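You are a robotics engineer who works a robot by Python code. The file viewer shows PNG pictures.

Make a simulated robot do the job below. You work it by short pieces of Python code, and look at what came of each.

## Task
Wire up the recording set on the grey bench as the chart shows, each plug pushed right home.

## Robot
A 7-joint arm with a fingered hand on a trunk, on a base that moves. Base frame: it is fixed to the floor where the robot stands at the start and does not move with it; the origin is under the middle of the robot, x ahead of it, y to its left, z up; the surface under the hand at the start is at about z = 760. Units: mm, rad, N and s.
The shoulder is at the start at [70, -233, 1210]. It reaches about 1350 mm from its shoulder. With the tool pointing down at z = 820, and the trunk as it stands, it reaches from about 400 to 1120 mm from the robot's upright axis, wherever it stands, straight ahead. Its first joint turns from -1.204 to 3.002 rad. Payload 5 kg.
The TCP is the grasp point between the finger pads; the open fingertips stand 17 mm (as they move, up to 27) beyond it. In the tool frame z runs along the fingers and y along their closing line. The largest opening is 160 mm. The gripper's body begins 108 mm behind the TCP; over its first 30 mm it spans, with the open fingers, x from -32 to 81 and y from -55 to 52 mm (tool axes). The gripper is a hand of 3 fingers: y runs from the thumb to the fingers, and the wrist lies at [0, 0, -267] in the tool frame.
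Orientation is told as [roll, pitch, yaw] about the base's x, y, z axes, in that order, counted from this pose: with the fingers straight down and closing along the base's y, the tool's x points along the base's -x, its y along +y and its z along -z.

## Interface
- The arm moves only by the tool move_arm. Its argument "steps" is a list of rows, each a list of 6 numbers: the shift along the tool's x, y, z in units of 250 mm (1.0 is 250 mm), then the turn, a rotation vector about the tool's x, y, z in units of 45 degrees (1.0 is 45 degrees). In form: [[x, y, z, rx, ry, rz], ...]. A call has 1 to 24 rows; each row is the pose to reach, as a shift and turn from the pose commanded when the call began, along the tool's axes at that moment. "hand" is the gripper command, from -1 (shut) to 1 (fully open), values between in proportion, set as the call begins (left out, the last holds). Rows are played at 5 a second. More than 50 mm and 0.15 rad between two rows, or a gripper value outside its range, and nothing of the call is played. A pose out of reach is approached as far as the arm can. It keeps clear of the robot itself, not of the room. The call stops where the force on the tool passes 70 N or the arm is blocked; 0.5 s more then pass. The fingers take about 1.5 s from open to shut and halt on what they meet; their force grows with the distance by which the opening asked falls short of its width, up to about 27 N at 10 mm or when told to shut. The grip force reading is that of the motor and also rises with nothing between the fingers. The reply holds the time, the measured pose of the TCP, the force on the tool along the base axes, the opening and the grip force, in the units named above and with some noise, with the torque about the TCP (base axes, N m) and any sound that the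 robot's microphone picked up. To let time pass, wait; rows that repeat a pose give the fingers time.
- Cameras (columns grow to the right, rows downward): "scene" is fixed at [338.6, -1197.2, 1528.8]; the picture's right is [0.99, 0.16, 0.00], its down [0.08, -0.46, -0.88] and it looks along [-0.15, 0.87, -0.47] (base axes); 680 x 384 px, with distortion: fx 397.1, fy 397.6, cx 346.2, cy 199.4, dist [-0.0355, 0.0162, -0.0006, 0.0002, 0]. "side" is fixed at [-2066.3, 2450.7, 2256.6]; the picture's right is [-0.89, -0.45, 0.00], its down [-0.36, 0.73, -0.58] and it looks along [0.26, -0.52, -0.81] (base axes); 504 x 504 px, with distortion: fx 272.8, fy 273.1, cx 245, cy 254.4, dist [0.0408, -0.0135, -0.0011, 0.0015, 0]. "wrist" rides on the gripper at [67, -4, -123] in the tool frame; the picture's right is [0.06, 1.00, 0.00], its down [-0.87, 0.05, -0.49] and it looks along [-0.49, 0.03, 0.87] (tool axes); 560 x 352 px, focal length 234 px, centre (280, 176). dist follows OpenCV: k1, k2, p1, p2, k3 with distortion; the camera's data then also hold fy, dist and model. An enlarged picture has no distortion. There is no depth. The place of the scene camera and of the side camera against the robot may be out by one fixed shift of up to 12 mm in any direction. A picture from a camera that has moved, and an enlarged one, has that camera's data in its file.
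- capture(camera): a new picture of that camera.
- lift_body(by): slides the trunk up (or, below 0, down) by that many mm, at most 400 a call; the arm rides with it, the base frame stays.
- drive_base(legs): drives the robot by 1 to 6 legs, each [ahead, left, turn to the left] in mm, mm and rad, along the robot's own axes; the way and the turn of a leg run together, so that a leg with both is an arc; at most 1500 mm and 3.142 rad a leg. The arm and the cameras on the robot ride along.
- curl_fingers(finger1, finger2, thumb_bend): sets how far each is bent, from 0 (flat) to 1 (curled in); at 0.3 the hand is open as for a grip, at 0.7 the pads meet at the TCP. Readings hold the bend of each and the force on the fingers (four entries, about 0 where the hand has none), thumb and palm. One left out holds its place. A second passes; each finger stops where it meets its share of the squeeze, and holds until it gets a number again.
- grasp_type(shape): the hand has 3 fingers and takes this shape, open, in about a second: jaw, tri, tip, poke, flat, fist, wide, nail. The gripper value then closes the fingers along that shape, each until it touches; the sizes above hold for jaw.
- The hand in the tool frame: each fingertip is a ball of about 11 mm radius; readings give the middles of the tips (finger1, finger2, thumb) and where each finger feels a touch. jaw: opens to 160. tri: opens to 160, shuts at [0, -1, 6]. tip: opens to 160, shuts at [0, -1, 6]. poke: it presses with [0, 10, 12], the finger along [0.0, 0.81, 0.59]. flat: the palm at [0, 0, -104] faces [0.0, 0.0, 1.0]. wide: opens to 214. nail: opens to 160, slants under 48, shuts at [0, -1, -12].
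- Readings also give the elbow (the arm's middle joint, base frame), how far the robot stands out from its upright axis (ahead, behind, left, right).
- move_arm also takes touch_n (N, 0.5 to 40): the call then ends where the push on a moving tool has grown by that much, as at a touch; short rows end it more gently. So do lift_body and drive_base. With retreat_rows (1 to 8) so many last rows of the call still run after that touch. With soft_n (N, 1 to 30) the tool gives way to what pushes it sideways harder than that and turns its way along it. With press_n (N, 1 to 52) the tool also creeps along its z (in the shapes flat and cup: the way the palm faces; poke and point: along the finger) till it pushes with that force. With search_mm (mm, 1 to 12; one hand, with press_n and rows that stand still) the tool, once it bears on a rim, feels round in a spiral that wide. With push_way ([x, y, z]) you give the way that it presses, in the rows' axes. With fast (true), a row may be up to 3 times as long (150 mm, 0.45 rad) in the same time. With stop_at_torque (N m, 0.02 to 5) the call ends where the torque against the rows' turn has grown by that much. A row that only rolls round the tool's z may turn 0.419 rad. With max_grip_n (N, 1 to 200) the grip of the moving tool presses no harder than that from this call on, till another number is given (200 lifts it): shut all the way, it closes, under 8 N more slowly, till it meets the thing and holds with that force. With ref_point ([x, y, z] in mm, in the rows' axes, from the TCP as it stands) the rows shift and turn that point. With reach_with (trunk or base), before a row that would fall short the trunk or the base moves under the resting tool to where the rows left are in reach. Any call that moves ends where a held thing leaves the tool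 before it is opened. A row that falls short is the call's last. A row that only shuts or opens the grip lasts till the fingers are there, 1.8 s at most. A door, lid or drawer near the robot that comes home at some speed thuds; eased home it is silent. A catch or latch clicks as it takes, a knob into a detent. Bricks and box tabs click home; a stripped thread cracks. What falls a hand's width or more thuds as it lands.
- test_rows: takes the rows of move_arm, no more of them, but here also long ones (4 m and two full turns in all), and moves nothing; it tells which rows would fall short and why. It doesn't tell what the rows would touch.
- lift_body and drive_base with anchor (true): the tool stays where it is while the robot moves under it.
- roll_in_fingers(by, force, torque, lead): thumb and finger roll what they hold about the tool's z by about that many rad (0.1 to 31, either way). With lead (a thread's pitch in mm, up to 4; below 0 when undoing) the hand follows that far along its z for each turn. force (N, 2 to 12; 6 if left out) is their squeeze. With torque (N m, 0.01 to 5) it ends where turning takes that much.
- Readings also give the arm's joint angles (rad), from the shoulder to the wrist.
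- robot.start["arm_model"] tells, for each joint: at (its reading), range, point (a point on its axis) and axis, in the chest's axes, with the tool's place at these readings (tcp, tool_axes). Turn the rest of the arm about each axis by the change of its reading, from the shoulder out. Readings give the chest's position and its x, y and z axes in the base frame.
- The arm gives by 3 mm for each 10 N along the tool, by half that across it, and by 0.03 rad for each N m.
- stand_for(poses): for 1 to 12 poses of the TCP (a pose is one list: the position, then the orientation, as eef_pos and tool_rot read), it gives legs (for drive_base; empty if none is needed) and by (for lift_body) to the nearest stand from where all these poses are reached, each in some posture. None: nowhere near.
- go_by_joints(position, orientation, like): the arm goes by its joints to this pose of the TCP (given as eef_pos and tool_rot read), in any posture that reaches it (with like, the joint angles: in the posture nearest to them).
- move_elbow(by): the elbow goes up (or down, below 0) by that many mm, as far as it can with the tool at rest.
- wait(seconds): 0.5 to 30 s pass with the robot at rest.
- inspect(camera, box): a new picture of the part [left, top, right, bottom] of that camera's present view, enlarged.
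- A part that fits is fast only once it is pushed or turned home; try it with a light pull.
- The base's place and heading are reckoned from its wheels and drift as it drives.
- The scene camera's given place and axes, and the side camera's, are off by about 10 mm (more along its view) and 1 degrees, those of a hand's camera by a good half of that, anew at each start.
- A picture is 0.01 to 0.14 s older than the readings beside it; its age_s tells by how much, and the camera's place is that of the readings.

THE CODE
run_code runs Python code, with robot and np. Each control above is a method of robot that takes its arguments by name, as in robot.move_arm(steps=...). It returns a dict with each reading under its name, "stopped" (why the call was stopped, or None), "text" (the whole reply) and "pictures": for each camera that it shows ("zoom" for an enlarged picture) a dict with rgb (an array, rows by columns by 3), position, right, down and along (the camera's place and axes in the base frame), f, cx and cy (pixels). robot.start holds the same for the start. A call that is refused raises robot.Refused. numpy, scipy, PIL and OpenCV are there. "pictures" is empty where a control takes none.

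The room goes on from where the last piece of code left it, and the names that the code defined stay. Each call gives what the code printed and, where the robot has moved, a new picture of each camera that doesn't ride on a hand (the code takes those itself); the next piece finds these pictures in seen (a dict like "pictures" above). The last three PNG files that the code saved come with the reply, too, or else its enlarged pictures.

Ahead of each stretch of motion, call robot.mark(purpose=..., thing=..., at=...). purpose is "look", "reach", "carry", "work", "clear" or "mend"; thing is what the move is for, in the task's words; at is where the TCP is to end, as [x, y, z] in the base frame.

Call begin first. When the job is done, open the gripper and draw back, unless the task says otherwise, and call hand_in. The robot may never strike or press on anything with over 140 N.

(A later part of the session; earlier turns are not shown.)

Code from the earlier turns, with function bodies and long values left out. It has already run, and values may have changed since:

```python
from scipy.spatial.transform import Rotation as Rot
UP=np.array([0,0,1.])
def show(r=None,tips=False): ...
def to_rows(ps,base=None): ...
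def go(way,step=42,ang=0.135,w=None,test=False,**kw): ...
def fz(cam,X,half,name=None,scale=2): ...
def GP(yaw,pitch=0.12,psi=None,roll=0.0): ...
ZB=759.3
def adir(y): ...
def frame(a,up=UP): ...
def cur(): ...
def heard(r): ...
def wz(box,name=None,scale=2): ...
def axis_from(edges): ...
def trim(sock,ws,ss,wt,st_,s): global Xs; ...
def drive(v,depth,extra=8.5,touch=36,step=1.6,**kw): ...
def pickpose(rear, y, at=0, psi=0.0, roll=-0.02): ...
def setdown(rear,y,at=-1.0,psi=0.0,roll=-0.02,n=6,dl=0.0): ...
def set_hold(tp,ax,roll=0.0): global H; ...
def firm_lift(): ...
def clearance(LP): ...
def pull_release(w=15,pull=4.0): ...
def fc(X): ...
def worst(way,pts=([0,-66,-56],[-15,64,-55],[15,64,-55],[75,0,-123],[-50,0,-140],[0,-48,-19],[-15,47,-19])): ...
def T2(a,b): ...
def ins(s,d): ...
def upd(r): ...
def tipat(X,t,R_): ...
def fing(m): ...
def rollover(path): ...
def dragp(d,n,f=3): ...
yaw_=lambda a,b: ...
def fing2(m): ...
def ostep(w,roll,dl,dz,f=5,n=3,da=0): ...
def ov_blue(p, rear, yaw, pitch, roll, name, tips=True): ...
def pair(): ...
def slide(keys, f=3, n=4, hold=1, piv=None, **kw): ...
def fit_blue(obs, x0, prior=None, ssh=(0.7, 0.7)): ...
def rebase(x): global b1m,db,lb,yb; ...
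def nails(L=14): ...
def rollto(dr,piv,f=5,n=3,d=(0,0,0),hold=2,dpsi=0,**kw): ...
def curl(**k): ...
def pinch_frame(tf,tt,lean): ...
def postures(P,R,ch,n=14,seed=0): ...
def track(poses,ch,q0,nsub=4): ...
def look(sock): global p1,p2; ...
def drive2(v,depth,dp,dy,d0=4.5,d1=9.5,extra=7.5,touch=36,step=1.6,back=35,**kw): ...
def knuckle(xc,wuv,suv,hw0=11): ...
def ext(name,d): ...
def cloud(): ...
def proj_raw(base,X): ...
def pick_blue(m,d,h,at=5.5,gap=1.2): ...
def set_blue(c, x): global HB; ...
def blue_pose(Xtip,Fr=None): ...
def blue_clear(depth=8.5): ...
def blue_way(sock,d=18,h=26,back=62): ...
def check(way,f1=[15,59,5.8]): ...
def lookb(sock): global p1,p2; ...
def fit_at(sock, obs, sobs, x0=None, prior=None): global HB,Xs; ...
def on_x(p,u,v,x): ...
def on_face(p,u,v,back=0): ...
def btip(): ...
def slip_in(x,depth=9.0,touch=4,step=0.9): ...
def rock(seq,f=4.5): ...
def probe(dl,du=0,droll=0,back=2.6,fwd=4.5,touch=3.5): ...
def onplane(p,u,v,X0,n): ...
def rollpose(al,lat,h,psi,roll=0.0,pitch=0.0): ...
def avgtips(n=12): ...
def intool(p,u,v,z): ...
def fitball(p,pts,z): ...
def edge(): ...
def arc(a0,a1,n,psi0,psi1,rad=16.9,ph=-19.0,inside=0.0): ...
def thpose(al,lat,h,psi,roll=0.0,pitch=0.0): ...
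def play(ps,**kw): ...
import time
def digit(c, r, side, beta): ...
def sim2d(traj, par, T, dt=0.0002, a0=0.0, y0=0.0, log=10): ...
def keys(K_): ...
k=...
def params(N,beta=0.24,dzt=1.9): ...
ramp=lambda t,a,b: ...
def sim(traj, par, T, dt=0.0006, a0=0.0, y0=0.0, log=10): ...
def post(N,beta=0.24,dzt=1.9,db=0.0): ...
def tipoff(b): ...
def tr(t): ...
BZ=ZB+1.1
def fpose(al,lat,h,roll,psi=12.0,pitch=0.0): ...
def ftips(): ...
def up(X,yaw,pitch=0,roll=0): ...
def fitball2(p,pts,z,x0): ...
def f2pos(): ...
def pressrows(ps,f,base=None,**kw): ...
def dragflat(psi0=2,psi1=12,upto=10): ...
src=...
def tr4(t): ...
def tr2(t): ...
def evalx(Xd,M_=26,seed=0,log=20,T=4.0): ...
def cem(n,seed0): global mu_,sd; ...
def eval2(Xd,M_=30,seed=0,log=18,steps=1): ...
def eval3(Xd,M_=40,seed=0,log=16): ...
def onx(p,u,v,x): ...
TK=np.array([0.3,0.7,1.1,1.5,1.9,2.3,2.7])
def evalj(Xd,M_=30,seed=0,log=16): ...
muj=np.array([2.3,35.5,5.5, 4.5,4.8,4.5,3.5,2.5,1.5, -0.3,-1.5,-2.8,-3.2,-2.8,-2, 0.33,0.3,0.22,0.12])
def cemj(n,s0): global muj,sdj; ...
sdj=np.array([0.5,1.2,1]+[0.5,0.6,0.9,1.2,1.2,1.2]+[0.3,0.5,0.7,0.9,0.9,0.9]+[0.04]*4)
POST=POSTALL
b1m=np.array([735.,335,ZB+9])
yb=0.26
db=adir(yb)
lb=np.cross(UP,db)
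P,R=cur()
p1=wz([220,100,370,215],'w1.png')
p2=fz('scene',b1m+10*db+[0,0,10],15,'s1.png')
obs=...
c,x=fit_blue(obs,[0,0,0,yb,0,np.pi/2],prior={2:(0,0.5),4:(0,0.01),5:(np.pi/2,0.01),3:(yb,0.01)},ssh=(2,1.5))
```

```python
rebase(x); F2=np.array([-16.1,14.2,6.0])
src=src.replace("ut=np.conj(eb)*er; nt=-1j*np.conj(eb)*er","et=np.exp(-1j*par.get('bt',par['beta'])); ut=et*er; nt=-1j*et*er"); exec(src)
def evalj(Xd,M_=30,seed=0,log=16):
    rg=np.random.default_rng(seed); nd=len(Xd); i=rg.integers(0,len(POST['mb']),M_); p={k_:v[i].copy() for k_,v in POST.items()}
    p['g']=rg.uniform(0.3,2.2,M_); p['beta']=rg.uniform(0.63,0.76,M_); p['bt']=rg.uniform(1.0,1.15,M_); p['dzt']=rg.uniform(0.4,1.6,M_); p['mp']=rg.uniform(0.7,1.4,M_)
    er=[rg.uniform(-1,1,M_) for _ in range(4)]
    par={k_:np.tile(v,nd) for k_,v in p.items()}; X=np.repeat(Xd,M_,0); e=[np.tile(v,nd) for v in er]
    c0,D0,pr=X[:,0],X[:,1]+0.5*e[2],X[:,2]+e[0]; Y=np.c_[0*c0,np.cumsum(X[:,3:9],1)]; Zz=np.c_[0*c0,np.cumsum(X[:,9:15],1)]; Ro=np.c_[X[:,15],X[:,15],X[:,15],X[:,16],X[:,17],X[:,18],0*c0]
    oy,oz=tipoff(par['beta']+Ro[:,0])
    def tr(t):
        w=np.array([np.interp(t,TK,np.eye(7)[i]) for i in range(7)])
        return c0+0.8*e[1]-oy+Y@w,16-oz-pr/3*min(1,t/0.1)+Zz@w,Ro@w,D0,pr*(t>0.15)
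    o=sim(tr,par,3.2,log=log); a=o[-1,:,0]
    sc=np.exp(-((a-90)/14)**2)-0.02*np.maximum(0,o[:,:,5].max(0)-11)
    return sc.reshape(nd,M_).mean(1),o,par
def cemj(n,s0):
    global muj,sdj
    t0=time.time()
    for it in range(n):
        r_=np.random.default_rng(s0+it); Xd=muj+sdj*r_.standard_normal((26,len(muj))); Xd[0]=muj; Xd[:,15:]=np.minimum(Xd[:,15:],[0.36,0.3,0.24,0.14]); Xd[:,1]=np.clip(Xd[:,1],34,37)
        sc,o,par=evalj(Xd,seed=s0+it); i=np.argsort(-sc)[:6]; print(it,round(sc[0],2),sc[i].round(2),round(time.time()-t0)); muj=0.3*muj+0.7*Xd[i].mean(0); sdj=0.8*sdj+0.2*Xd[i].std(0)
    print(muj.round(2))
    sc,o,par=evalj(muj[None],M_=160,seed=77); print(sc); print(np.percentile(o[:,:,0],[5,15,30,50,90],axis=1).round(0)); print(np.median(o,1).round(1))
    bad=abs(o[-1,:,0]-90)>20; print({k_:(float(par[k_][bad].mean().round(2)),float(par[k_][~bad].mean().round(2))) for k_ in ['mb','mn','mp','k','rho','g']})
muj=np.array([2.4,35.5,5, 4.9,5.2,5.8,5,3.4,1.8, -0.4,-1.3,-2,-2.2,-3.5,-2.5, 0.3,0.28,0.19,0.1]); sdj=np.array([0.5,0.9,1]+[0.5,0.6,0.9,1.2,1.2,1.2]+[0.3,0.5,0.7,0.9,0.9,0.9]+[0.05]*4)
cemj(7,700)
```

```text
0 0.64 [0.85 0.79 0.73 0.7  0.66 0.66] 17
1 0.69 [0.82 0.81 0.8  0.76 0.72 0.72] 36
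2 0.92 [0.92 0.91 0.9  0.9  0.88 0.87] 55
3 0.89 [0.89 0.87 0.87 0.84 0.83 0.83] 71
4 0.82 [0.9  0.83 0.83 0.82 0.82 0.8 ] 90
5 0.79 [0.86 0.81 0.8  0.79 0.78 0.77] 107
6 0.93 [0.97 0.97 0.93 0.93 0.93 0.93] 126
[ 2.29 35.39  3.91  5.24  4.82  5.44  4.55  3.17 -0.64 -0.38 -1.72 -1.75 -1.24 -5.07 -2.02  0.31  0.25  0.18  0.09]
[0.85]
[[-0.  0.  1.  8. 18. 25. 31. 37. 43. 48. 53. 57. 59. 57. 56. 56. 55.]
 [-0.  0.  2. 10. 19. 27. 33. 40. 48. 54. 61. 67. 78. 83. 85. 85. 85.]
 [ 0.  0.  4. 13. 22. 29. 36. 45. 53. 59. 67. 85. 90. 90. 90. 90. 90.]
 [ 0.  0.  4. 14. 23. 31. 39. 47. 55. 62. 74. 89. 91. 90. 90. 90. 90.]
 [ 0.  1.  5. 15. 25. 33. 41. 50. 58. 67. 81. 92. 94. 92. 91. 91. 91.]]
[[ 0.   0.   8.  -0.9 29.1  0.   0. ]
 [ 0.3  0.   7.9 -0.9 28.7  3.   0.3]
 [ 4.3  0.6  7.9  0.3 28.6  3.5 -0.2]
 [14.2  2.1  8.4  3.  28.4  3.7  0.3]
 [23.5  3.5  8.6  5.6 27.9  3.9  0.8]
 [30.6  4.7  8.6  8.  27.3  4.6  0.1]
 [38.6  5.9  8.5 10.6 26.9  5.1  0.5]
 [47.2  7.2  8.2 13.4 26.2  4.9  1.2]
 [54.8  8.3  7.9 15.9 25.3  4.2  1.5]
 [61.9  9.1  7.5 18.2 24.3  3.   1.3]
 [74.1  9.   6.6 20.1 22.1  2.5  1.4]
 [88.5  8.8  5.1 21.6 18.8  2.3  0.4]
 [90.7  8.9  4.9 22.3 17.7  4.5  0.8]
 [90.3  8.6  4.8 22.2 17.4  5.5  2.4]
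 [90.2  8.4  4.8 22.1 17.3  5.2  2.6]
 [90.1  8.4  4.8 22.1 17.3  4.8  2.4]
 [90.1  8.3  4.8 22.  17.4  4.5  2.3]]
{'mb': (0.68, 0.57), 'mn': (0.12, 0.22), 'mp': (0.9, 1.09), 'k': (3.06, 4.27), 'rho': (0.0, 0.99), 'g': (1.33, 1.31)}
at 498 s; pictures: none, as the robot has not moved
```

```python
F2=np.array([-16.1,13.3,6.0])
ps=[fpose(10,0.2,32.5,0.31,13),fpose(10,0.2,31.5,0.31,12)]
upd(robot.move_arm(steps=to_rows(ps+[ps[-1]]*2),hand=8.5/80-1)); show(); f2pos(); ftips()
p1=wz([220,100,370,215],'w1.png')
ov_blue(p1,b1m,yb,0,np.pi/2,'w1.png')
```

```text
t 498.8 pos [737.8, 317.8, 792.9] rot [0.304, -0.062, 0.51] F [0.4, -0.6, -0.7] T [-0.02, 0.05, -0.01] w 9.7 grip 0.1 stop None
   q [1.733, 0.88, -2.046, 1.236, -1.253, 0.513, -0.152] tips [[15.2, 15.4, 6.0], [-14.6, 15.0, 5.8], [-0.1, -16.8, 4.6]] ff [0.0, 0.0, 0.0, 0.0, 0.0, 0.0]
f2 ball [ 9.7  0.3 32.2]
tips (along,left,h) [array([-21.35,  -4.14,  30.95]), array([ 7.85,  1.49, 32.85]), array([  0.45, -31.42,  23.64])] touch []
at 499 s; pictures: scene, side, w1.png
```

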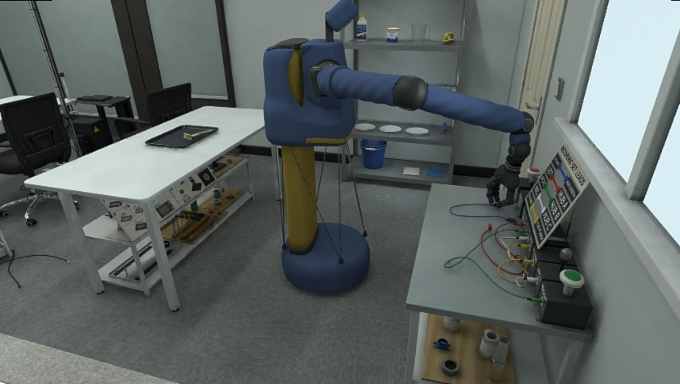

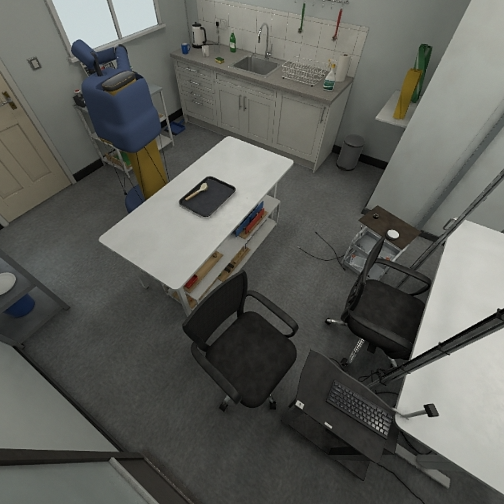

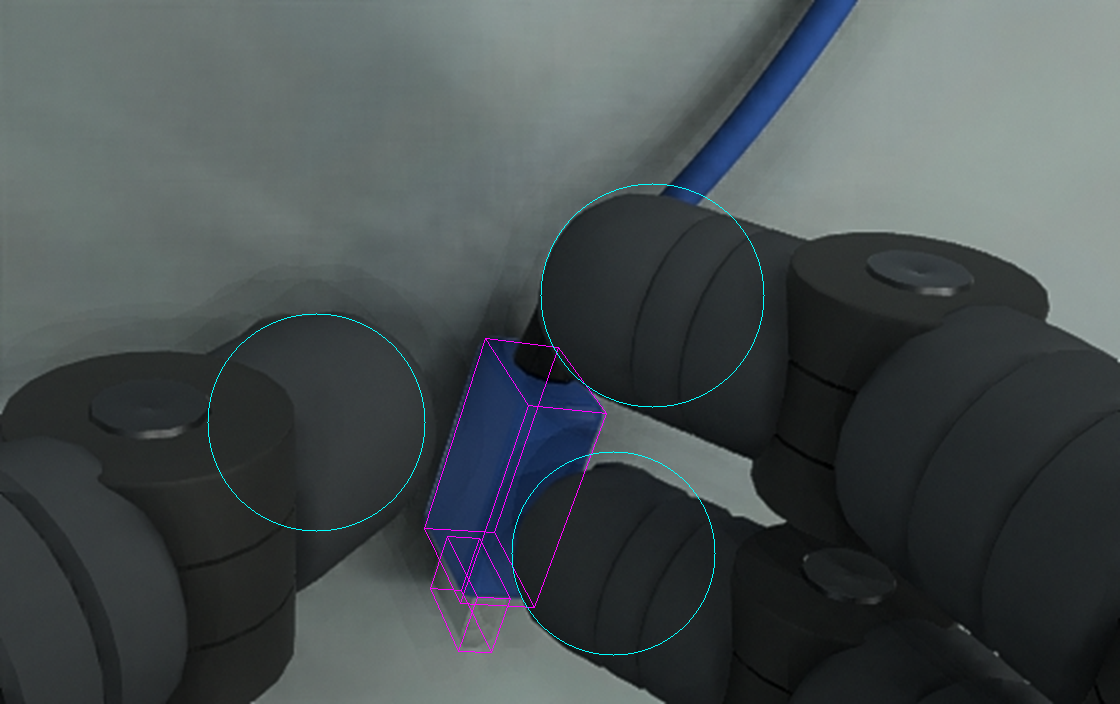

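```python
F2=np.array([-16.1,15.4,6.0])
robot.mark(purpose='work',thing='blue plug: tip it flat between the fingertips',at=list(fpose(10,23,17,0)[0]))
ps=[fpose(10,0.2,31.8,0.31,12)]*3+[fpose(10,0.2,30.3,0.31,12)]
upd(robot.move_arm(steps=to_rows(ps),hand=10.2/80-1)); f2pos()
P,R=cur(); pressrows([(P,R)]*4,4.0)
p1=wz([220,100,370,215],'w1.png')
ov_blue(p1,b1m,yb,0,np.pi/2,'w1.png')
```

```text
f2 ball [10.  -0.2 30. ]
t 501.4 pos [739.4, 316.0, 789.7] rot [0.308, -0.063, 0.5] F [-1.6, -0.6, 2.6] T [0.08, -0.01, 0.03] w 9.8 grip 0.0 stop None
   q [1.726, 0.878, -2.046, 1.223, -1.25, 0.517, -0.152] tips [[14.9, 15.9, 5.8], [-15.1, 16.3, 7.9], [-0.1, -16.8, 4.6]] ff [0.1, 3.6, 0.0, 0.0, 0.0, 0.0]
f2 ball [10.3 -0.2 29.7]
tips (along,left,h) [array([-20.11,  -5.84,  28.15]), array([ 9.17,  1.01, 28.13]), array([  1.24, -33.74,  20.34])] touch [None, array([ 8.28,  1.77, 17.24]), None]
at 502 s; pictures: scene, side, w1.png
```

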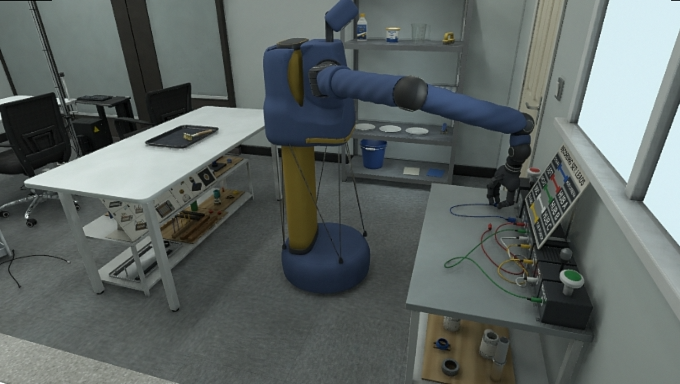

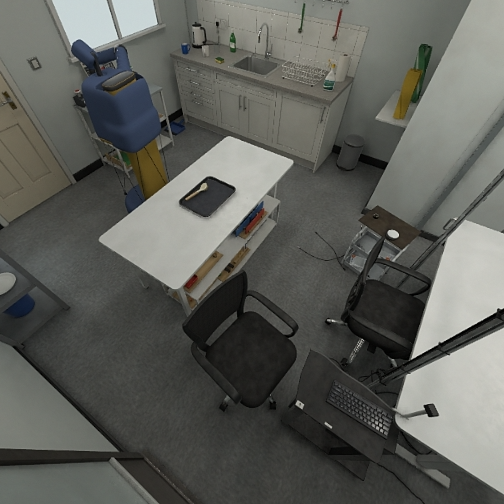

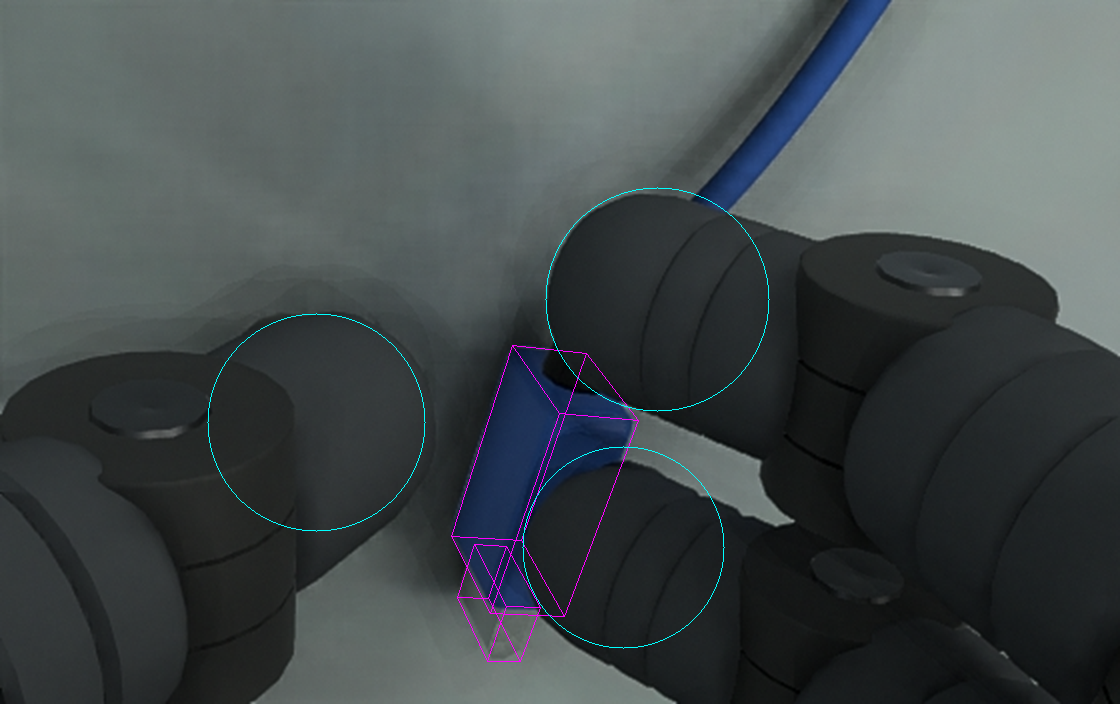

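```python
V0=f2pos(); PL=dict(T=[0,2,4,6,8,10,12],y=[0,5.2,10,15.5,20,23.2,22.8],z=[0,-0.4,-2.1,-3.85,-5.1,-10.2,-12.2],r=[.31,.31,.31,.25,.18,.09,0])
def seg(i0,i1,f=4.5,psi=12,hold=0):
    # rows i0+1..i1 of the plan, as steps from where the hand stands
    P,R=cur(); X=P+R@F2; g=lambda k_,i:float(np.interp(i,PL['T'],PL[k_])); ps=[]
    for i in range(i0+1,i1+1):
        ps.append(tipat(X+(g('y',i)-g('y',i0))*lb+[0,0,g('z',i)-g('z',i0)],F2,Rot.from_rotvec(db*(g('r',i)-g('r',i0))).as_matrix()@R))
    return pressrows(ps+[ps[-1]]*hold,f)
def peek():
    global p1,p2
    p1=wz([220,100,370,215],'w1.png'); p2=fz('scene',b1m+10*db+8*lb+[0,0,8],13,'s1.png')
seg(0,5); peek()
```

```text
f2 ball [10.3 -0.2 29.7]
t 503.4 pos [734.3, 329.0, 786.4] rot [0.28, -0.062, 0.505] F [-1.0, 0.2, 3.7] T [0.03, -0.04, -0.02] w 10.4 grip 0.1 stop None
   q [1.726, 0.888, -2.032, 1.279, -1.236, 0.468, -0.11] tips [[14.9, 15.9, 5.8], [-15.0, 15.4, 5.8], [-0.1, -16.8, 4.6]] ff [0.0, 3.0, 0.0, 0.1, 0.1, 0.1]
f2 ball [ 9.8 13.9 26.2]
tips (along,left,h) [array([-20.58,   8.12,  24.64]), array([ 8.76, 13.62, 26.37]), array([  0.91, -19.91,  17.73])] touch [None, array([ 8.16,  9.48, 18.59]), None]
at 503 s; pictures: scene, side, w1.png, s1.png
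```

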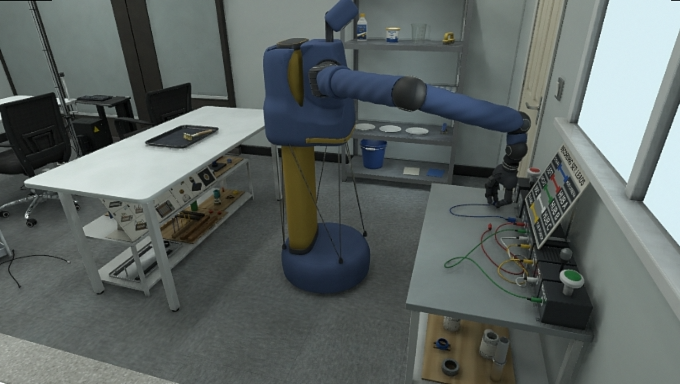

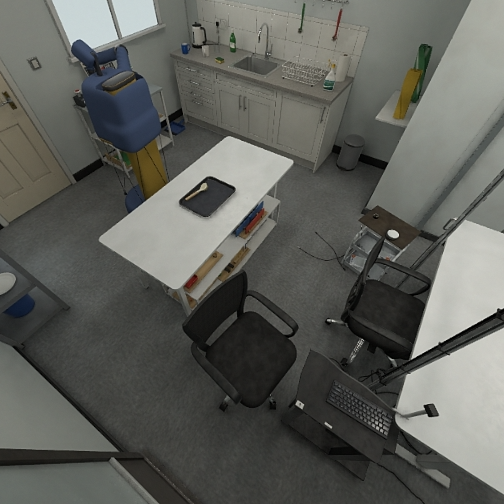

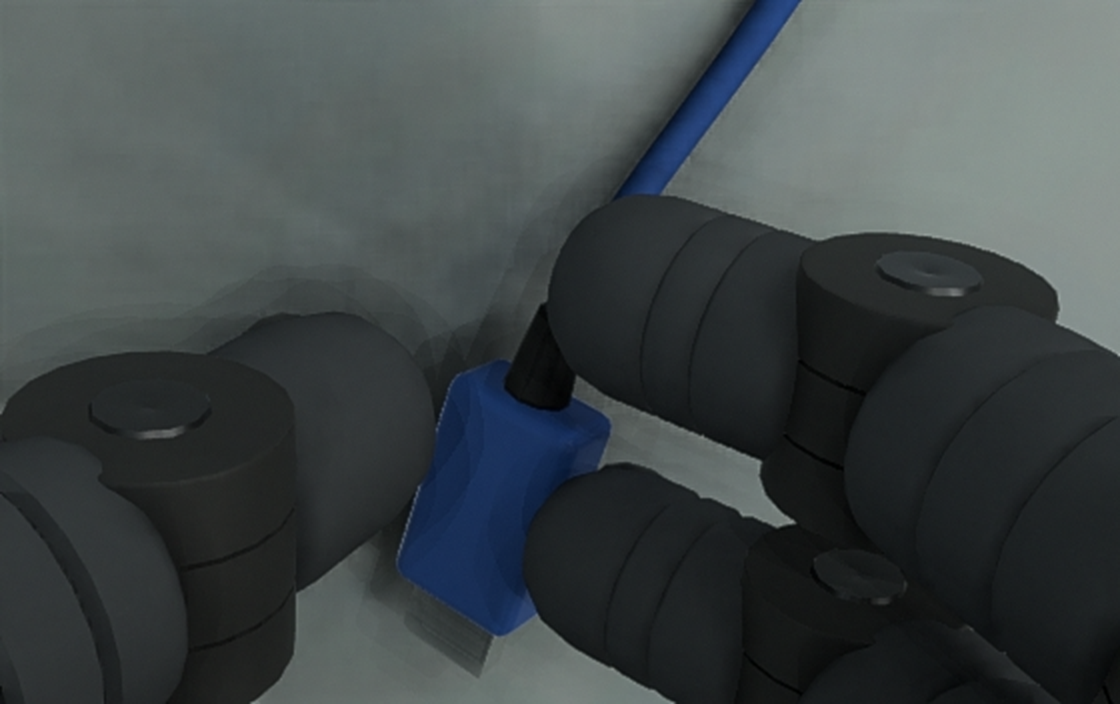

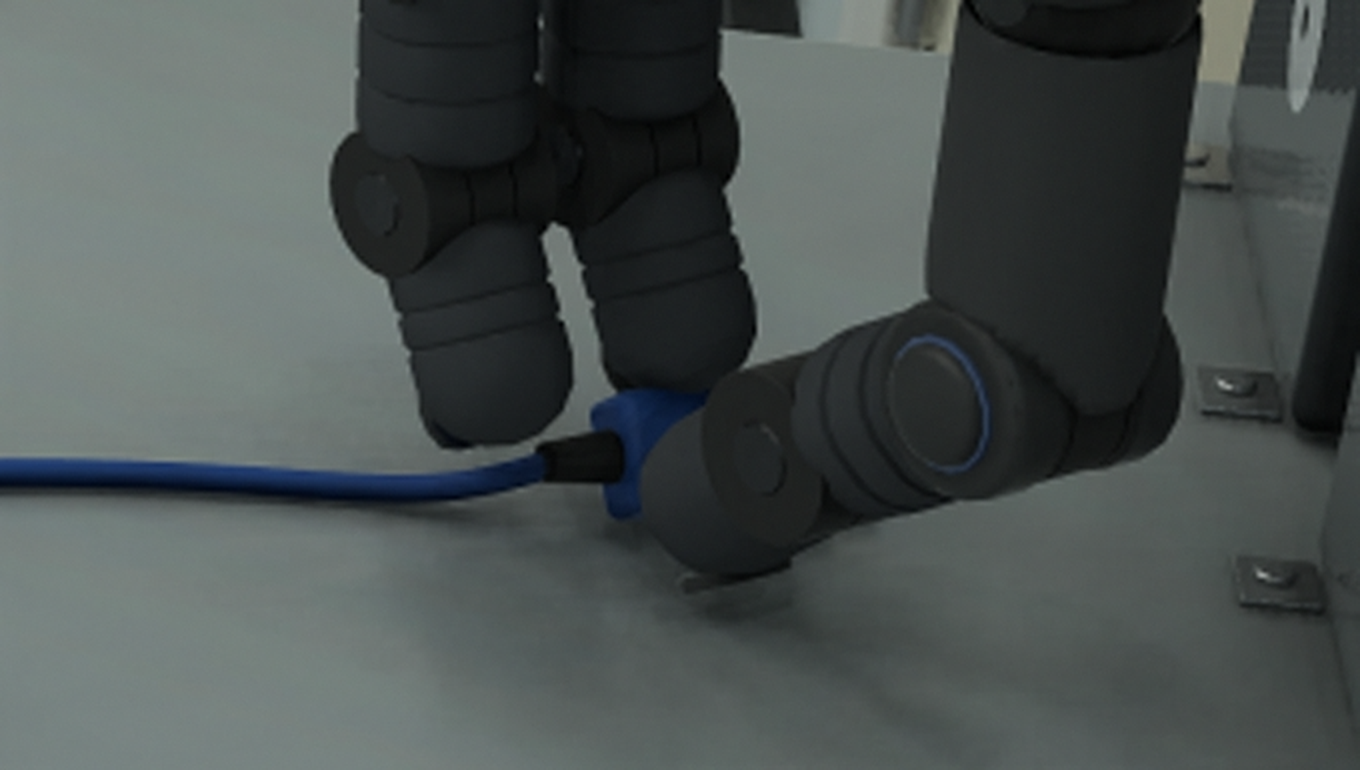

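```python
def fitp(obs,x0,name='a.png',prior=None):
    pr_={6:(-1.5,0.5),7:(0.8,0.5)}; pr_.update(prior or {})
    c,x=fit_blue(obs,x0,prior=pr_,ssh=(5,5)); ov_blue(p1,c,x[3],x[4],x[5],name,tips=False)
    Fp_=(Rot.from_euler('z',x[3])*Rot.from_euler('y',x[4])*Rot.from_euler('x',x[5])).as_matrix(); P,R=cur()
    for q in [(0,8,5),(0,-8,5),(0,-8,-5),(27.5,-8,-5),(27.5,8,-5)]: print(q,(frame(db).T@(c+Fp_@np.array(q,float)-[b1m[0],b1m[1],BZ])).round(1),end=' ')
    print('\nin the plug frame: f2',(Fp_.T@(P+R@F2-c)).round(1),'thumb',(Fp_.T@(P+R@TH-c)).round(1)); return c,x,Fp_
TH=np.array([-1.1,-16.4,5.0])
c,x,Fp_=fitp([(p1,455,377,(0.4,-7.6,4.6)),(p1,400,568,(27.1,-7.6,4.6)),(p1,499,633,(27.1,7.6,4.6)),(p1,607,424,(0.4,7.6,-4.6)),(p1,500,363,(0.4,-7.6,-4.6)),(p1,541,388,(0,0,0)),
  (p2,540,463,(-9.7,0,0)),(p2,612,457,(0,0,0)),(p2,620,513,(0.4,-7.6,4.6)),(p2,594,412,(0.4,7.6,-4.6))],[0,7,0.5,yb,0,0.8])
```

```text
rear [0.05 7.63 0.11] yaw,pitch,roll [15.79 -1.28 53.99] shift [-1.52  0.75] res [ 1.25 -0.68 -0.82 -0.29 -1.28  0.28  0.62 -0.42  1.36 -0.48 -1.02  1.59 -0.04  0.78 -1.49  0.86  3.91 -1.1  -2.31 -0.44 -0.3   0.15 -0.05 -0.11]
(0, 8, 5) [-0.1  8.3 17.4] (0, -8, 5) [-0.1 -1.1  4.5] (0, -8, -5) [ 0.2  7.  -1.4] (27.5, -8, -5) [27.7  6.2 -0.8] (27.5, 8, -5) [27.7 15.6 12.2] 
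in the plug frame: f2 [10.  18.4  5.3] thumb [ 2.8 -8.1 27.2]
at 503 s; pictures: a.png
```

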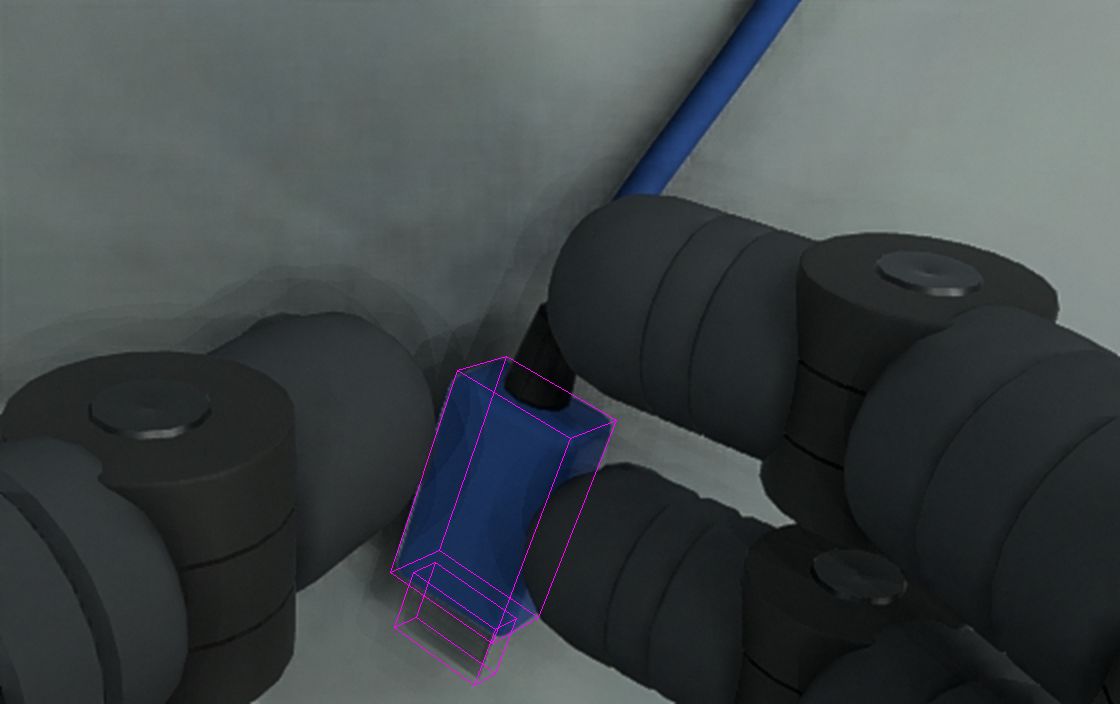

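```python
seg(5,8); peek()
```

```text
t 504.4 pos [732.2, 333.6, 784.1] rot [0.174, -0.04, 0.504] F [0.7, -0.6, 0.1] T [0.01, 0.0, 0.01] w 9.9 grip 0.0 stop None
   q [1.742, 0.894, -2.033, 1.363, -1.232, 0.344, -0.03] tips [[14.9, 15.9, 5.8], [-15.7, 14.6, 6.3], [-0.1, -16.8, 4.6]] ff [0.1, 0.0, 0.1, 0.0, 0.0, 0.0]
f2 ball [ 9.1 19.1 22.2]
tips (along,left,h) [array([-21.35,  13.4 ,  21.22]), array([ 8.88, 18.29, 21.73]), array([ -0.07, -15.36,  17.31])] touch []
at 505 s; pictures: scene, side, w1.png, s1.png
```

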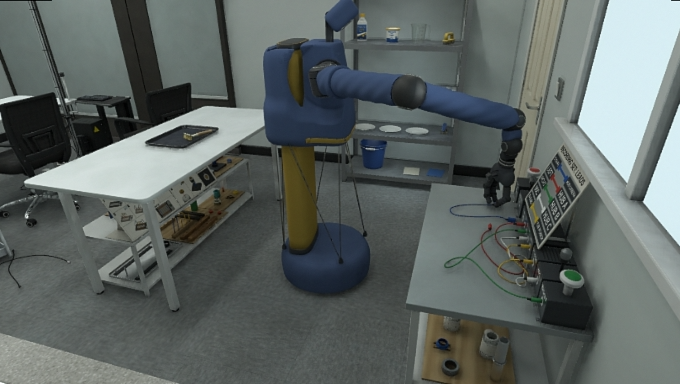

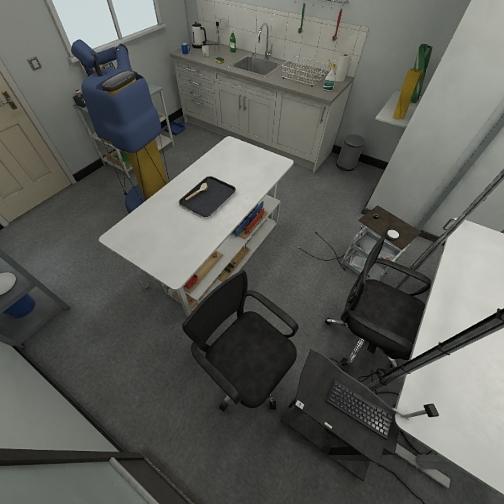

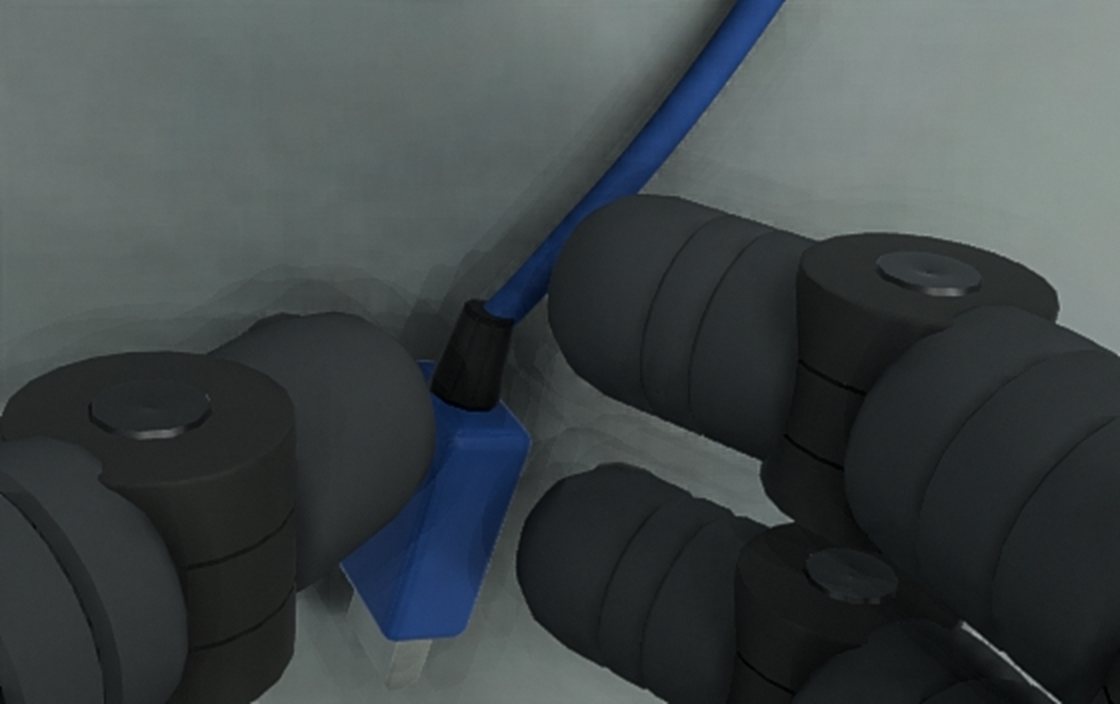

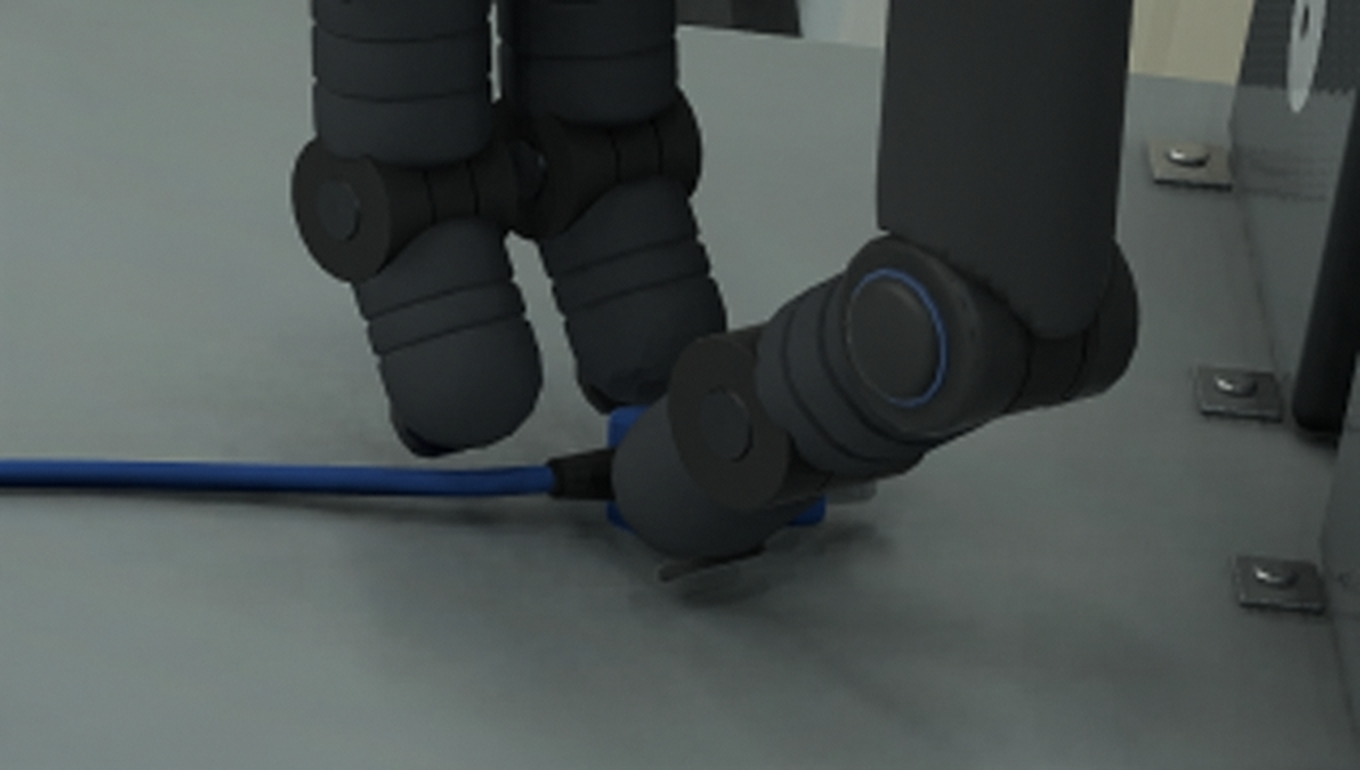

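```python
rng=np.random.default_rng(11); N=1500
pp=params(N); pp['mb']=rng.uniform(0.35,1.0,N); pp['mn']=rng.uniform(0.08,0.7,N); pp['mp']=rng.uniform(0.3,1.3,N); pp['k']=np.minimum(pp['W']*8*np.exp(rng.uniform(1,3.6,N))/1.57,14); pp['db']=np.zeros(N); pp['rho']=np.where(rng.uniform(size=N)<0.5,0,rng.uniform(0.5,1.8,N)); pp['drag']=pp['W']*rng.uniform(0,0.6,N); pp['g']=rng.uniform(0.3,2,N); pp['bt']=np.zeros(N)+0.35
ez=rng.uniform(-0.6,0.6,N); t0=time.time()
pj=dict(pp); pj['beta']=np.zeros(N)+0.70; pj['bt']=np.zeros(N)+1.08; pj['dzt']=np.ones(N)
def tr5(t):
    f=lambda a:np.interp(t,[0,0.3,0.7,1.1,1.3,1.8,2.0,2.4],a); return -0.2+ez+f([0,0,5.5,11,14.1,14.1,16.2,19.3]),29.2-1.3*min(1,t/0.1)+f([0,0,-0.4,-2.1,-3,-3,-3.9,-5.1]),f([.31,.31,.31,.31,.28,.28,.25,.18]),34.4,4.0*(t>0.15)
o5=sim(tr5,pj,2.8,log=14)
k5a=(abs(o5[8,:,0]-39)<6); k5=k5a&(o5[-1,:,0]<30); print(k5a.sum(),k5.sum(),time.time()-t0)
sel=lambda p,m:{k_:v[m] for k_,v in p.items()}
def rep(nm,p,m): print(nm,m.sum(),{k_:np.percentile(p[k_][m],[5,50,95]).round(2).tolist() for k_ in('mb','mn','mp','k','rho')})
rep('5',pp,k5)
p5=sel(pp,k5); e5=ez[k5]; n5=k5.sum()
o1=sim(keys(k),p5,2.4); ez=e5; o4=sim(tr4,p5,2.7)
pj=dict(p5); pj['beta']=np.zeros(n5)+0.62; pj['bt']=np.zeros(n5)+1.0; pj['dzt']=np.ones(n5); o2=sim(tr2,pj,2.7)
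k1=o1[-1,:,0]<35; k4=o4[-1,:,0]<25; k2=o2[-1,:,0]>70
for nm,m in [('1',k1),('4',k4),('2',k2),('124',k1&k2&k4),('124 lean',k1&k2&k4&(o1[-1,:,0]>12))]:
    if m.any(): rep(nm,p5,m)
```

```text
221 5 35.14882206916809
5 5 {'mb': [0.39, 0.43, 0.86], 'mn': [0.09, 0.16, 0.23], 'mp': [0.54, 0.9, 1.15], 'k': [0.5, 1.66, 14.0], 'rho': [0.0, 0.0, 1.41]}
1 3 {'mb': [0.43, 0.45, 0.92], 'mn': [0.12, 0.16, 0.17], 'mp': [0.9, 0.9, 1.18], 'k': [2.9, 14.0, 14.0], 'rho': [0.0, 0.0, 0.0]}
4 3 {'mb': [0.39, 0.43, 0.45], 'mn': [0.08, 0.12, 0.17], 'mp': [0.9, 0.92, 1.18], 'k': [0.78, 1.66, 12.77], 'rho': [0.0, 0.0, 1.58]}
2 2 {'mb': [0.39, 0.4, 0.41], 'mn': [0.09, 0.16, 0.24], 'mp': [0.47, 0.68, 0.89], 'k': [0.47, 0.57, 0.67], 'rho': [0.09, 0.88, 1.67]}
at 505 s; pictures: none, as the robot has not moved
```

```python
c,x,Fp_=fitp([(p1,458,440,(0.4,7.6,4.6)),(p1,528,439,(0.4,7.6,-4.6)),(p1,390,636,(27.1,7.6,4.6)),(p1,462,632,(27.1,7.6,-4.6)),(p1,342,565,(27.1,-7.6,4.6)),(p1,402,684,(36,5.5,0)),(p1,490,311,(-9.7,0,0)),(p1,465,391,(0,0,0)),
  (p2,550,478,(-9.7,0,0)),(p2,615,412,(0.4,7.6,-4.6)),(p2,820,521,(27.1,-7.6,4.6))],[0,3,0.5,yb,0,1.4])
print(np.histogram(o5[-1,k5a,0],bins=[-10,10,20,30,40,50,60,70,100])[0])
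for lo,hi in [(0.3,0.45),(0.45,0.6),(0.6,0.8),(0.8,1.3)]:
    m=(pp['mp']>lo)&(pp['mp']<hi); print(lo,np.percentile(o5[8,m,0],[10,50,90]).round(0),np.percentile(o5[-1,m,0],[10,50,90]).round(0),np.median(o5[8,m],0).round(1),np.median(o5[-1,m],0).round(1))
```

```text
rear [-1.63  1.33  1.52] yaw,pitch,roll [16.88 -0.08 74.86] shift [-1.34  0.83] res [-0.57 -0.88  0.62 -0.46  0.12  0.59  0.07  0.48  0.13 -1.72 -0.46  0.09 -0.04  1.06 -0.1   1.02  1.27  0.11 -1.86  0.06  0.32 -0.23 -0.27  0.17  0.32  0.06]
(0, 8, 5) [-1.7 -1.4 18.4] (0, -8, 5) [-1.7 -5.6  3. ] (0, -8, -5) [-1.6  4.1  0.4] (27.5, -8, -5) [25.9  3.8  0.4] (27.5, 8, -5) [25.9  8.  15.9] 
in the plug frame: f2 [ 10.6  17.  -13.9] thumb [ 2.6  3.2 17.4]
[  4   1   0   1 123  87   2   3]
0.3 [25. 31. 49.] [ 8. 44. 66.] [30.7  4.7  9.1 14.  24.7  3.6  0.7] [44.   6.7  8.8 19.3 21.8  3.5  1.5]
0.45 [31. 37. 50.] [43. 50. 73.] [37.1  5.8  8.7 14.  25.4  3.9  0.7] [49.7  7.5  8.5 19.3 22.6  3.6  1.4]
0.6 [37. 47. 50.] [49. 63. 76.] [47.3  7.4  8.7 14.1 26.1  4.3  1.1] [63.4  9.5  7.5 19.4 23.4  3.7  1.8]
0.8 [45. 47. 49.] [53. 64. 80.] [47.4  7.4  8.6 14.1 26.3  4.3  1.1] [63.7  9.5  7.4 19.3 23.7  3.8  1.7]
at 505 s; pictures: a.png
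```

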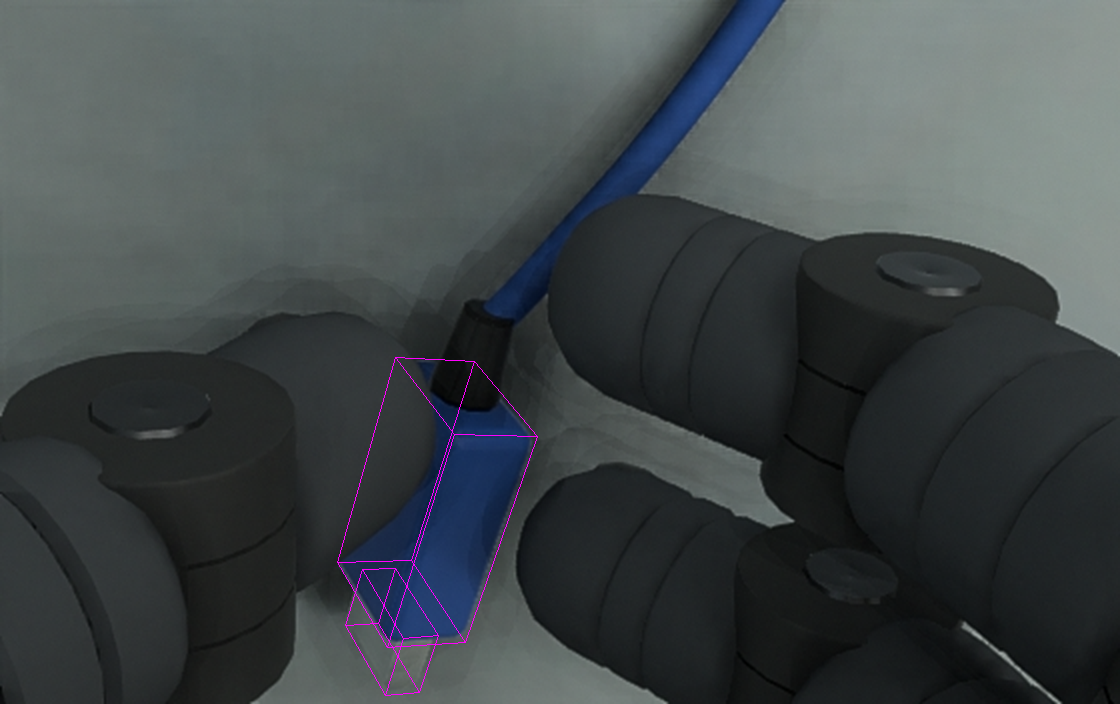

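```python
rng=np.random.default_rng(21); N=700
pp=params(N); pp['mb']=rng.uniform(0.45,0.8,N); pp['mp']=rng.uniform(0.38,0.62,N); pp['mn']=np.where(rng.uniform(size=N)<0.5,pp['mp'],rng.uniform(0.12,0.5,N)); pp['k']=np.minimum(pp['W']*8*np.exp(rng.uniform(1,3,N))/1.57,6); pp['db']=np.zeros(N); pp['rho']=np.where(rng.uniform(size=N)<0.5,0,rng.uniform(0.5,1.8,N)); pp['drag']=pp['W']*rng.uniform(0,0.6,N); pp['g']=rng.uniform(0.3,2,N)
pp['beta']=np.zeros(N)+0.62; pp['bt']=np.zeros(N)+1.0; pp['dzt']=np.ones(N); ez=rng.uniform(-0.5,0.5,N)
o2=sim(tr2,pp,2.7,log=27); k2=o2[-1,:,0]>70; rep('2',pp,k2); print(np.median(o2[:,k2],0 if False else 1).round(1))
POST=sel(pp,k2)
```

```text
2 525 {'mb': [0.48, 0.65, 0.79], 'mn': [0.15, 0.42, 0.59], 'mp': [0.39, 0.49, 0.61], 'k': [0.83, 2.89, 6.0], 'rho': [0.0, 0.57, 1.64]}
[[-0.   0.   8.  -3.  29.5  0.1  0. ]
 [-0.3 -0.   7.9 -3.  29.2  2.4 -0.3]
 [-0.3 -0.   7.9 -3.  29.2  2.3 -0.3]
 [-0.3 -0.   7.9 -3.  29.2  2.6 -0.3]
 [-0.3 -0.   7.9 -3.  29.2  2.7 -0.3]
 [-0.4 -0.   7.9 -3.  29.1  2.9 -0.3]
 [ 1.7  0.3  7.9 -1.6 29.1  3.5 -1.3]
 [ 5.7  0.9  8.   0.1 29.3  4.4 -1.2]
 [11.1  1.7  8.2  1.7 29.6  5.1 -0.9]
 [16.8  2.5  8.4  3.4 29.7  5.2 -0.5]
 [22.2  3.4  8.6  5.2 29.7  5.  -0. ]
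 [27.6  4.2  8.7  6.9 29.5  4.6  0.4]
 [32.8  5.   8.8  8.6 29.3  4.   0.8]
 [37.7  5.8  8.9 10.3 28.8  3.2  0.9]
 [41.8  6.4  8.8 11.9 28.2  2.2  0.8]
 [41.1  6.4  8.9 13.5 27.3  1.   0.4]
 [32.9  5.5  8.9 15.1 26.6  0.3  0. ]
 [28.8  5.3  8.9 16.7 26.   0.3 -0.1]
 [34.5  6.2  9.  18.3 25.5  0.3 -0.1]
 [40.8  7.2  8.9 19.9 25.   0.3 -0.1]
 [47.5  8.3  8.7 21.6 24.4  0.6 -0.2]
 [54.8  9.5  8.4 23.2 24.   1.  -0.2]
 [62.1 10.6  7.8 24.9 23.8  1.6 -0.2]
 [70.7 11.7  7.  26.5 23.5  2.  -0.3]
 [79.8 12.8  6.  28.1 23.3  2.5 -0.5]
 [89.1 13.9  4.9 29.6 23.2  3.  -1.4]
 [89.2 14.   4.9 29.8 23.2  3.1 -1.3]
 [89.2 14.   4.9 29.8 23.2  3.1 -1.3]]
at 505 s; pictures: none, as the robot has not moved
```

```python
TK=0.3+0.4*np.arange(7)
def evalt(Xd,M_=30,seed=0,log=16):
    rg=np.random.default_rng(seed); nd=len(Xd); i=rg.integers(0,len(POST['mb']),M_); p={k_:v[i].copy() for k_,v in POST.items()}
    p['g']=rg.uniform(0.3,1.8,M_); p['beta']=rg.uniform(0.6,0.74,M_); p['bt']=rg.uniform(0.98,1.15,M_); p['dzt']=rg.uniform(0.4,1.6,M_)
    er=[rg.uniform(-1,1,M_) for _ in range(4)]
    par={k_:np.tile(v,nd) for k_,v in p.items()}; X=np.repeat(Xd,M_,0); e=[np.tile(v,nd) for v in er]
    y0,D0,pr=X[:,0]+0.7*e[1],X[:,1]+0.6*e[2],X[:,2]+e[0]; Y=np.c_[0*y0,np.cumsum(X[:,3:9],1)]; Zz=np.c_[0*y0,np.cumsum(X[:,9:15],1)]; Ro=X[:,15]
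    rho=par['rho']; z0=16-rho+np.sqrt(np.maximum((11.5+rho)**2-(y0+5-rho)**2,1))
    def tr(t):
        w=np.array([np.interp(t,TK,np.eye(7)[i]) for i in range(7)]); ct=y0+Y@w+1j*(z0-pr/3*min(1,t/0.1)+Zz@w); c2=ct-(-D0+1j*par['dzt'])*np.exp(1j*Ro)
        return c2.real,c2.imag,Ro,D0,pr*(t>0.15)
    o=sim(tr,par,3.2,log=log); a=o[-1,:,0]; f=o[-1]
    e2=np.degrees(np.arctan2(f[:,4]-10,f[:,3]-f[:,1]-8)); gap2=np.hypot(f[:,4]-10,f[:,3]-f[:,1]-8)-10.4
    sc=np.exp(-((a-90)/10)**2)*(0.5+0.5*np.exp(-(np.maximum(gap2,0)/2)**2))+0.012*(X[:,1]-27)-0.02*np.maximum(0,o[:,:,5].max(0)-11)
    return sc.reshape(nd,M_).mean(1),o,par
def cemt(n,s0):
    global mut,sdt
    t0=time.time()
    for it in range(n):
        r_=np.random.default_rng(s0+it); Xd=mut+sdt*r_.standard_normal((26,len(mut))); Xd[0]=mut; Xd[:,1]=np.clip(Xd[:,1],26.5,37)
        sc,o,par=evalt(Xd,seed=s0+it); i=np.argsort(-sc)[:6]; print(it,round(sc[0],2),sc[i].round(2),round(time.time()-t0)); mut=0.3*mut+0.7*Xd[i].mean(0); sdt=0.8*sdt+0.2*Xd[i].std(0)
    print(mut.round(2))
    sc,o,par=evalt(mut[None],M_=160,seed=77); print(sc); print(np.percentile(o[:,:,0],[5,15,30,50,90],axis=1).round(0)); print(np.median(o,1).round(1))
    bad=abs(o[-1,:,0]-90)>15; print({k_:(float(par[k_][bad].mean().round(2)),float(par[k_][~bad].mean().round(2))) for k_ in ['mb','mn','mp','k','rho','g']})
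mut=np.array([-9,29,4, 4,4,3,1,-1,-1.5, 0.5,0,-1,-2,-2,-1.5, 0.0]); sdt=np.array([1,1.5,0.8]+[1.0]*6+[0.6]*6+[0.04])
cemt(6,800)
```

```text
0 0.02 [0.05 0.05 0.05 0.04 0.04 0.04] 17
1 0.04 [0.07 0.07 0.06 0.06 0.05 0.05] 35
2 0.05 [0.07 0.07 0.07 0.06 0.06 0.06] 51
3 0.06 [0.09 0.09 0.08 0.08 0.08 0.08] 65
4 0.08 [0.1  0.1  0.09 0.09 0.08 0.08] 87
5 0.09 [0.11 0.1  0.1  0.1  0.1  0.1 ] 105
[-9.58 35.1   3.83  4.9   4.08  2.49  1.32 -1.66 -1.69 -0.05 -0.12 -1.51 -1.84 -1.24 -1.47  0.06]
[0.1]
[[-0. -1.  1.  1.  1.  1.  2.  2.  2.  3.  1. -0. -2. -5. -7. -6. -6.]
 [-0. -1.  2.  2.  2.  2.  2.  3.  4.  5.  3.  1. -0. -2. -3. -3. -3.]
 [-0. -1.  2. 10. 18. 25. 30. 35. 25. 22. 22. 16. 10.  6.  3.  3.  3.]
 [-0. -1.  2. 10. 18. 25. 31. 35. 39. 42. 47. 48. 47. 45. 44. 44. 44.]
 [ 0. -0.  3. 11. 19. 26. 36. 46. 55. 62. 65. 63. 62. 60. 59. 59. 59.]]
[[ 0.   0.   8.  25.6 27.5  0.   0. ]
 [-0.6 -0.1  7.9 25.5 27.1  2.9 -0.6]
 [ 2.1  0.5  7.8 26.5 27.2  3.7 -1.9]
 [10.1  1.7  8.2 28.9 27.8  5.3 -2. ]
 [18.   2.9  8.4 31.2 28.3  5.8 -1.5]
 [25.1  3.9  8.5 33.3 28.7  5.6 -0.8]
 [30.9  4.8  8.6 35.1 28.5  5.6 -0.2]
 [35.3  7.9  8.6 36.3 27.5  5.4  0. ]
 [39.2 10.4  8.5 37.2 25.8  0.7 -0.1]
 [41.8 11.2  8.2 37.8 24.2  1.2 -0.1]
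 [46.9 11.6  8.  37.8 23.2  1.9 -0.1]
 [47.6 11.5  8.  37.  22.4  2.8 -0.2]
 [47.  11.4  8.  36.2 22.   3.7 -0.3]
 [44.8 11.2  8.  35.3 21.6  4.4 -0.5]
 [43.5 11.   8.  34.9 21.4  4.3 -0.6]
 [43.5 11.   8.1 34.9 21.5  4.1 -0.5]
 [43.5 11.   8.1 34.9 21.5  3.9 -0.5]]
code265:24: RuntimeWarning: Mean of empty slice.
  bad=abs(o[-1,:,0]-90)>15; print({k_:(float(par[k_][bad].mean().round(2)),float(par[k_][~bad].mean().round(2))) for k_ in ['mb','mn','mp','k','rho','g']})
numpy/_core/_methods.py:144: RuntimeWarning: invalid value encountered in scalar divide
  ret = ret.dtype.type(ret / rcount)
{'mb': (0.63, nan), 'mn': (0.38, nan), 'mp': (0.5, nan), 'k': (3.19, nan), 'rho': (0.58, nan), 'g': (1.1, nan)}
at 505 s; pictures: none, as the robot has not moved
```

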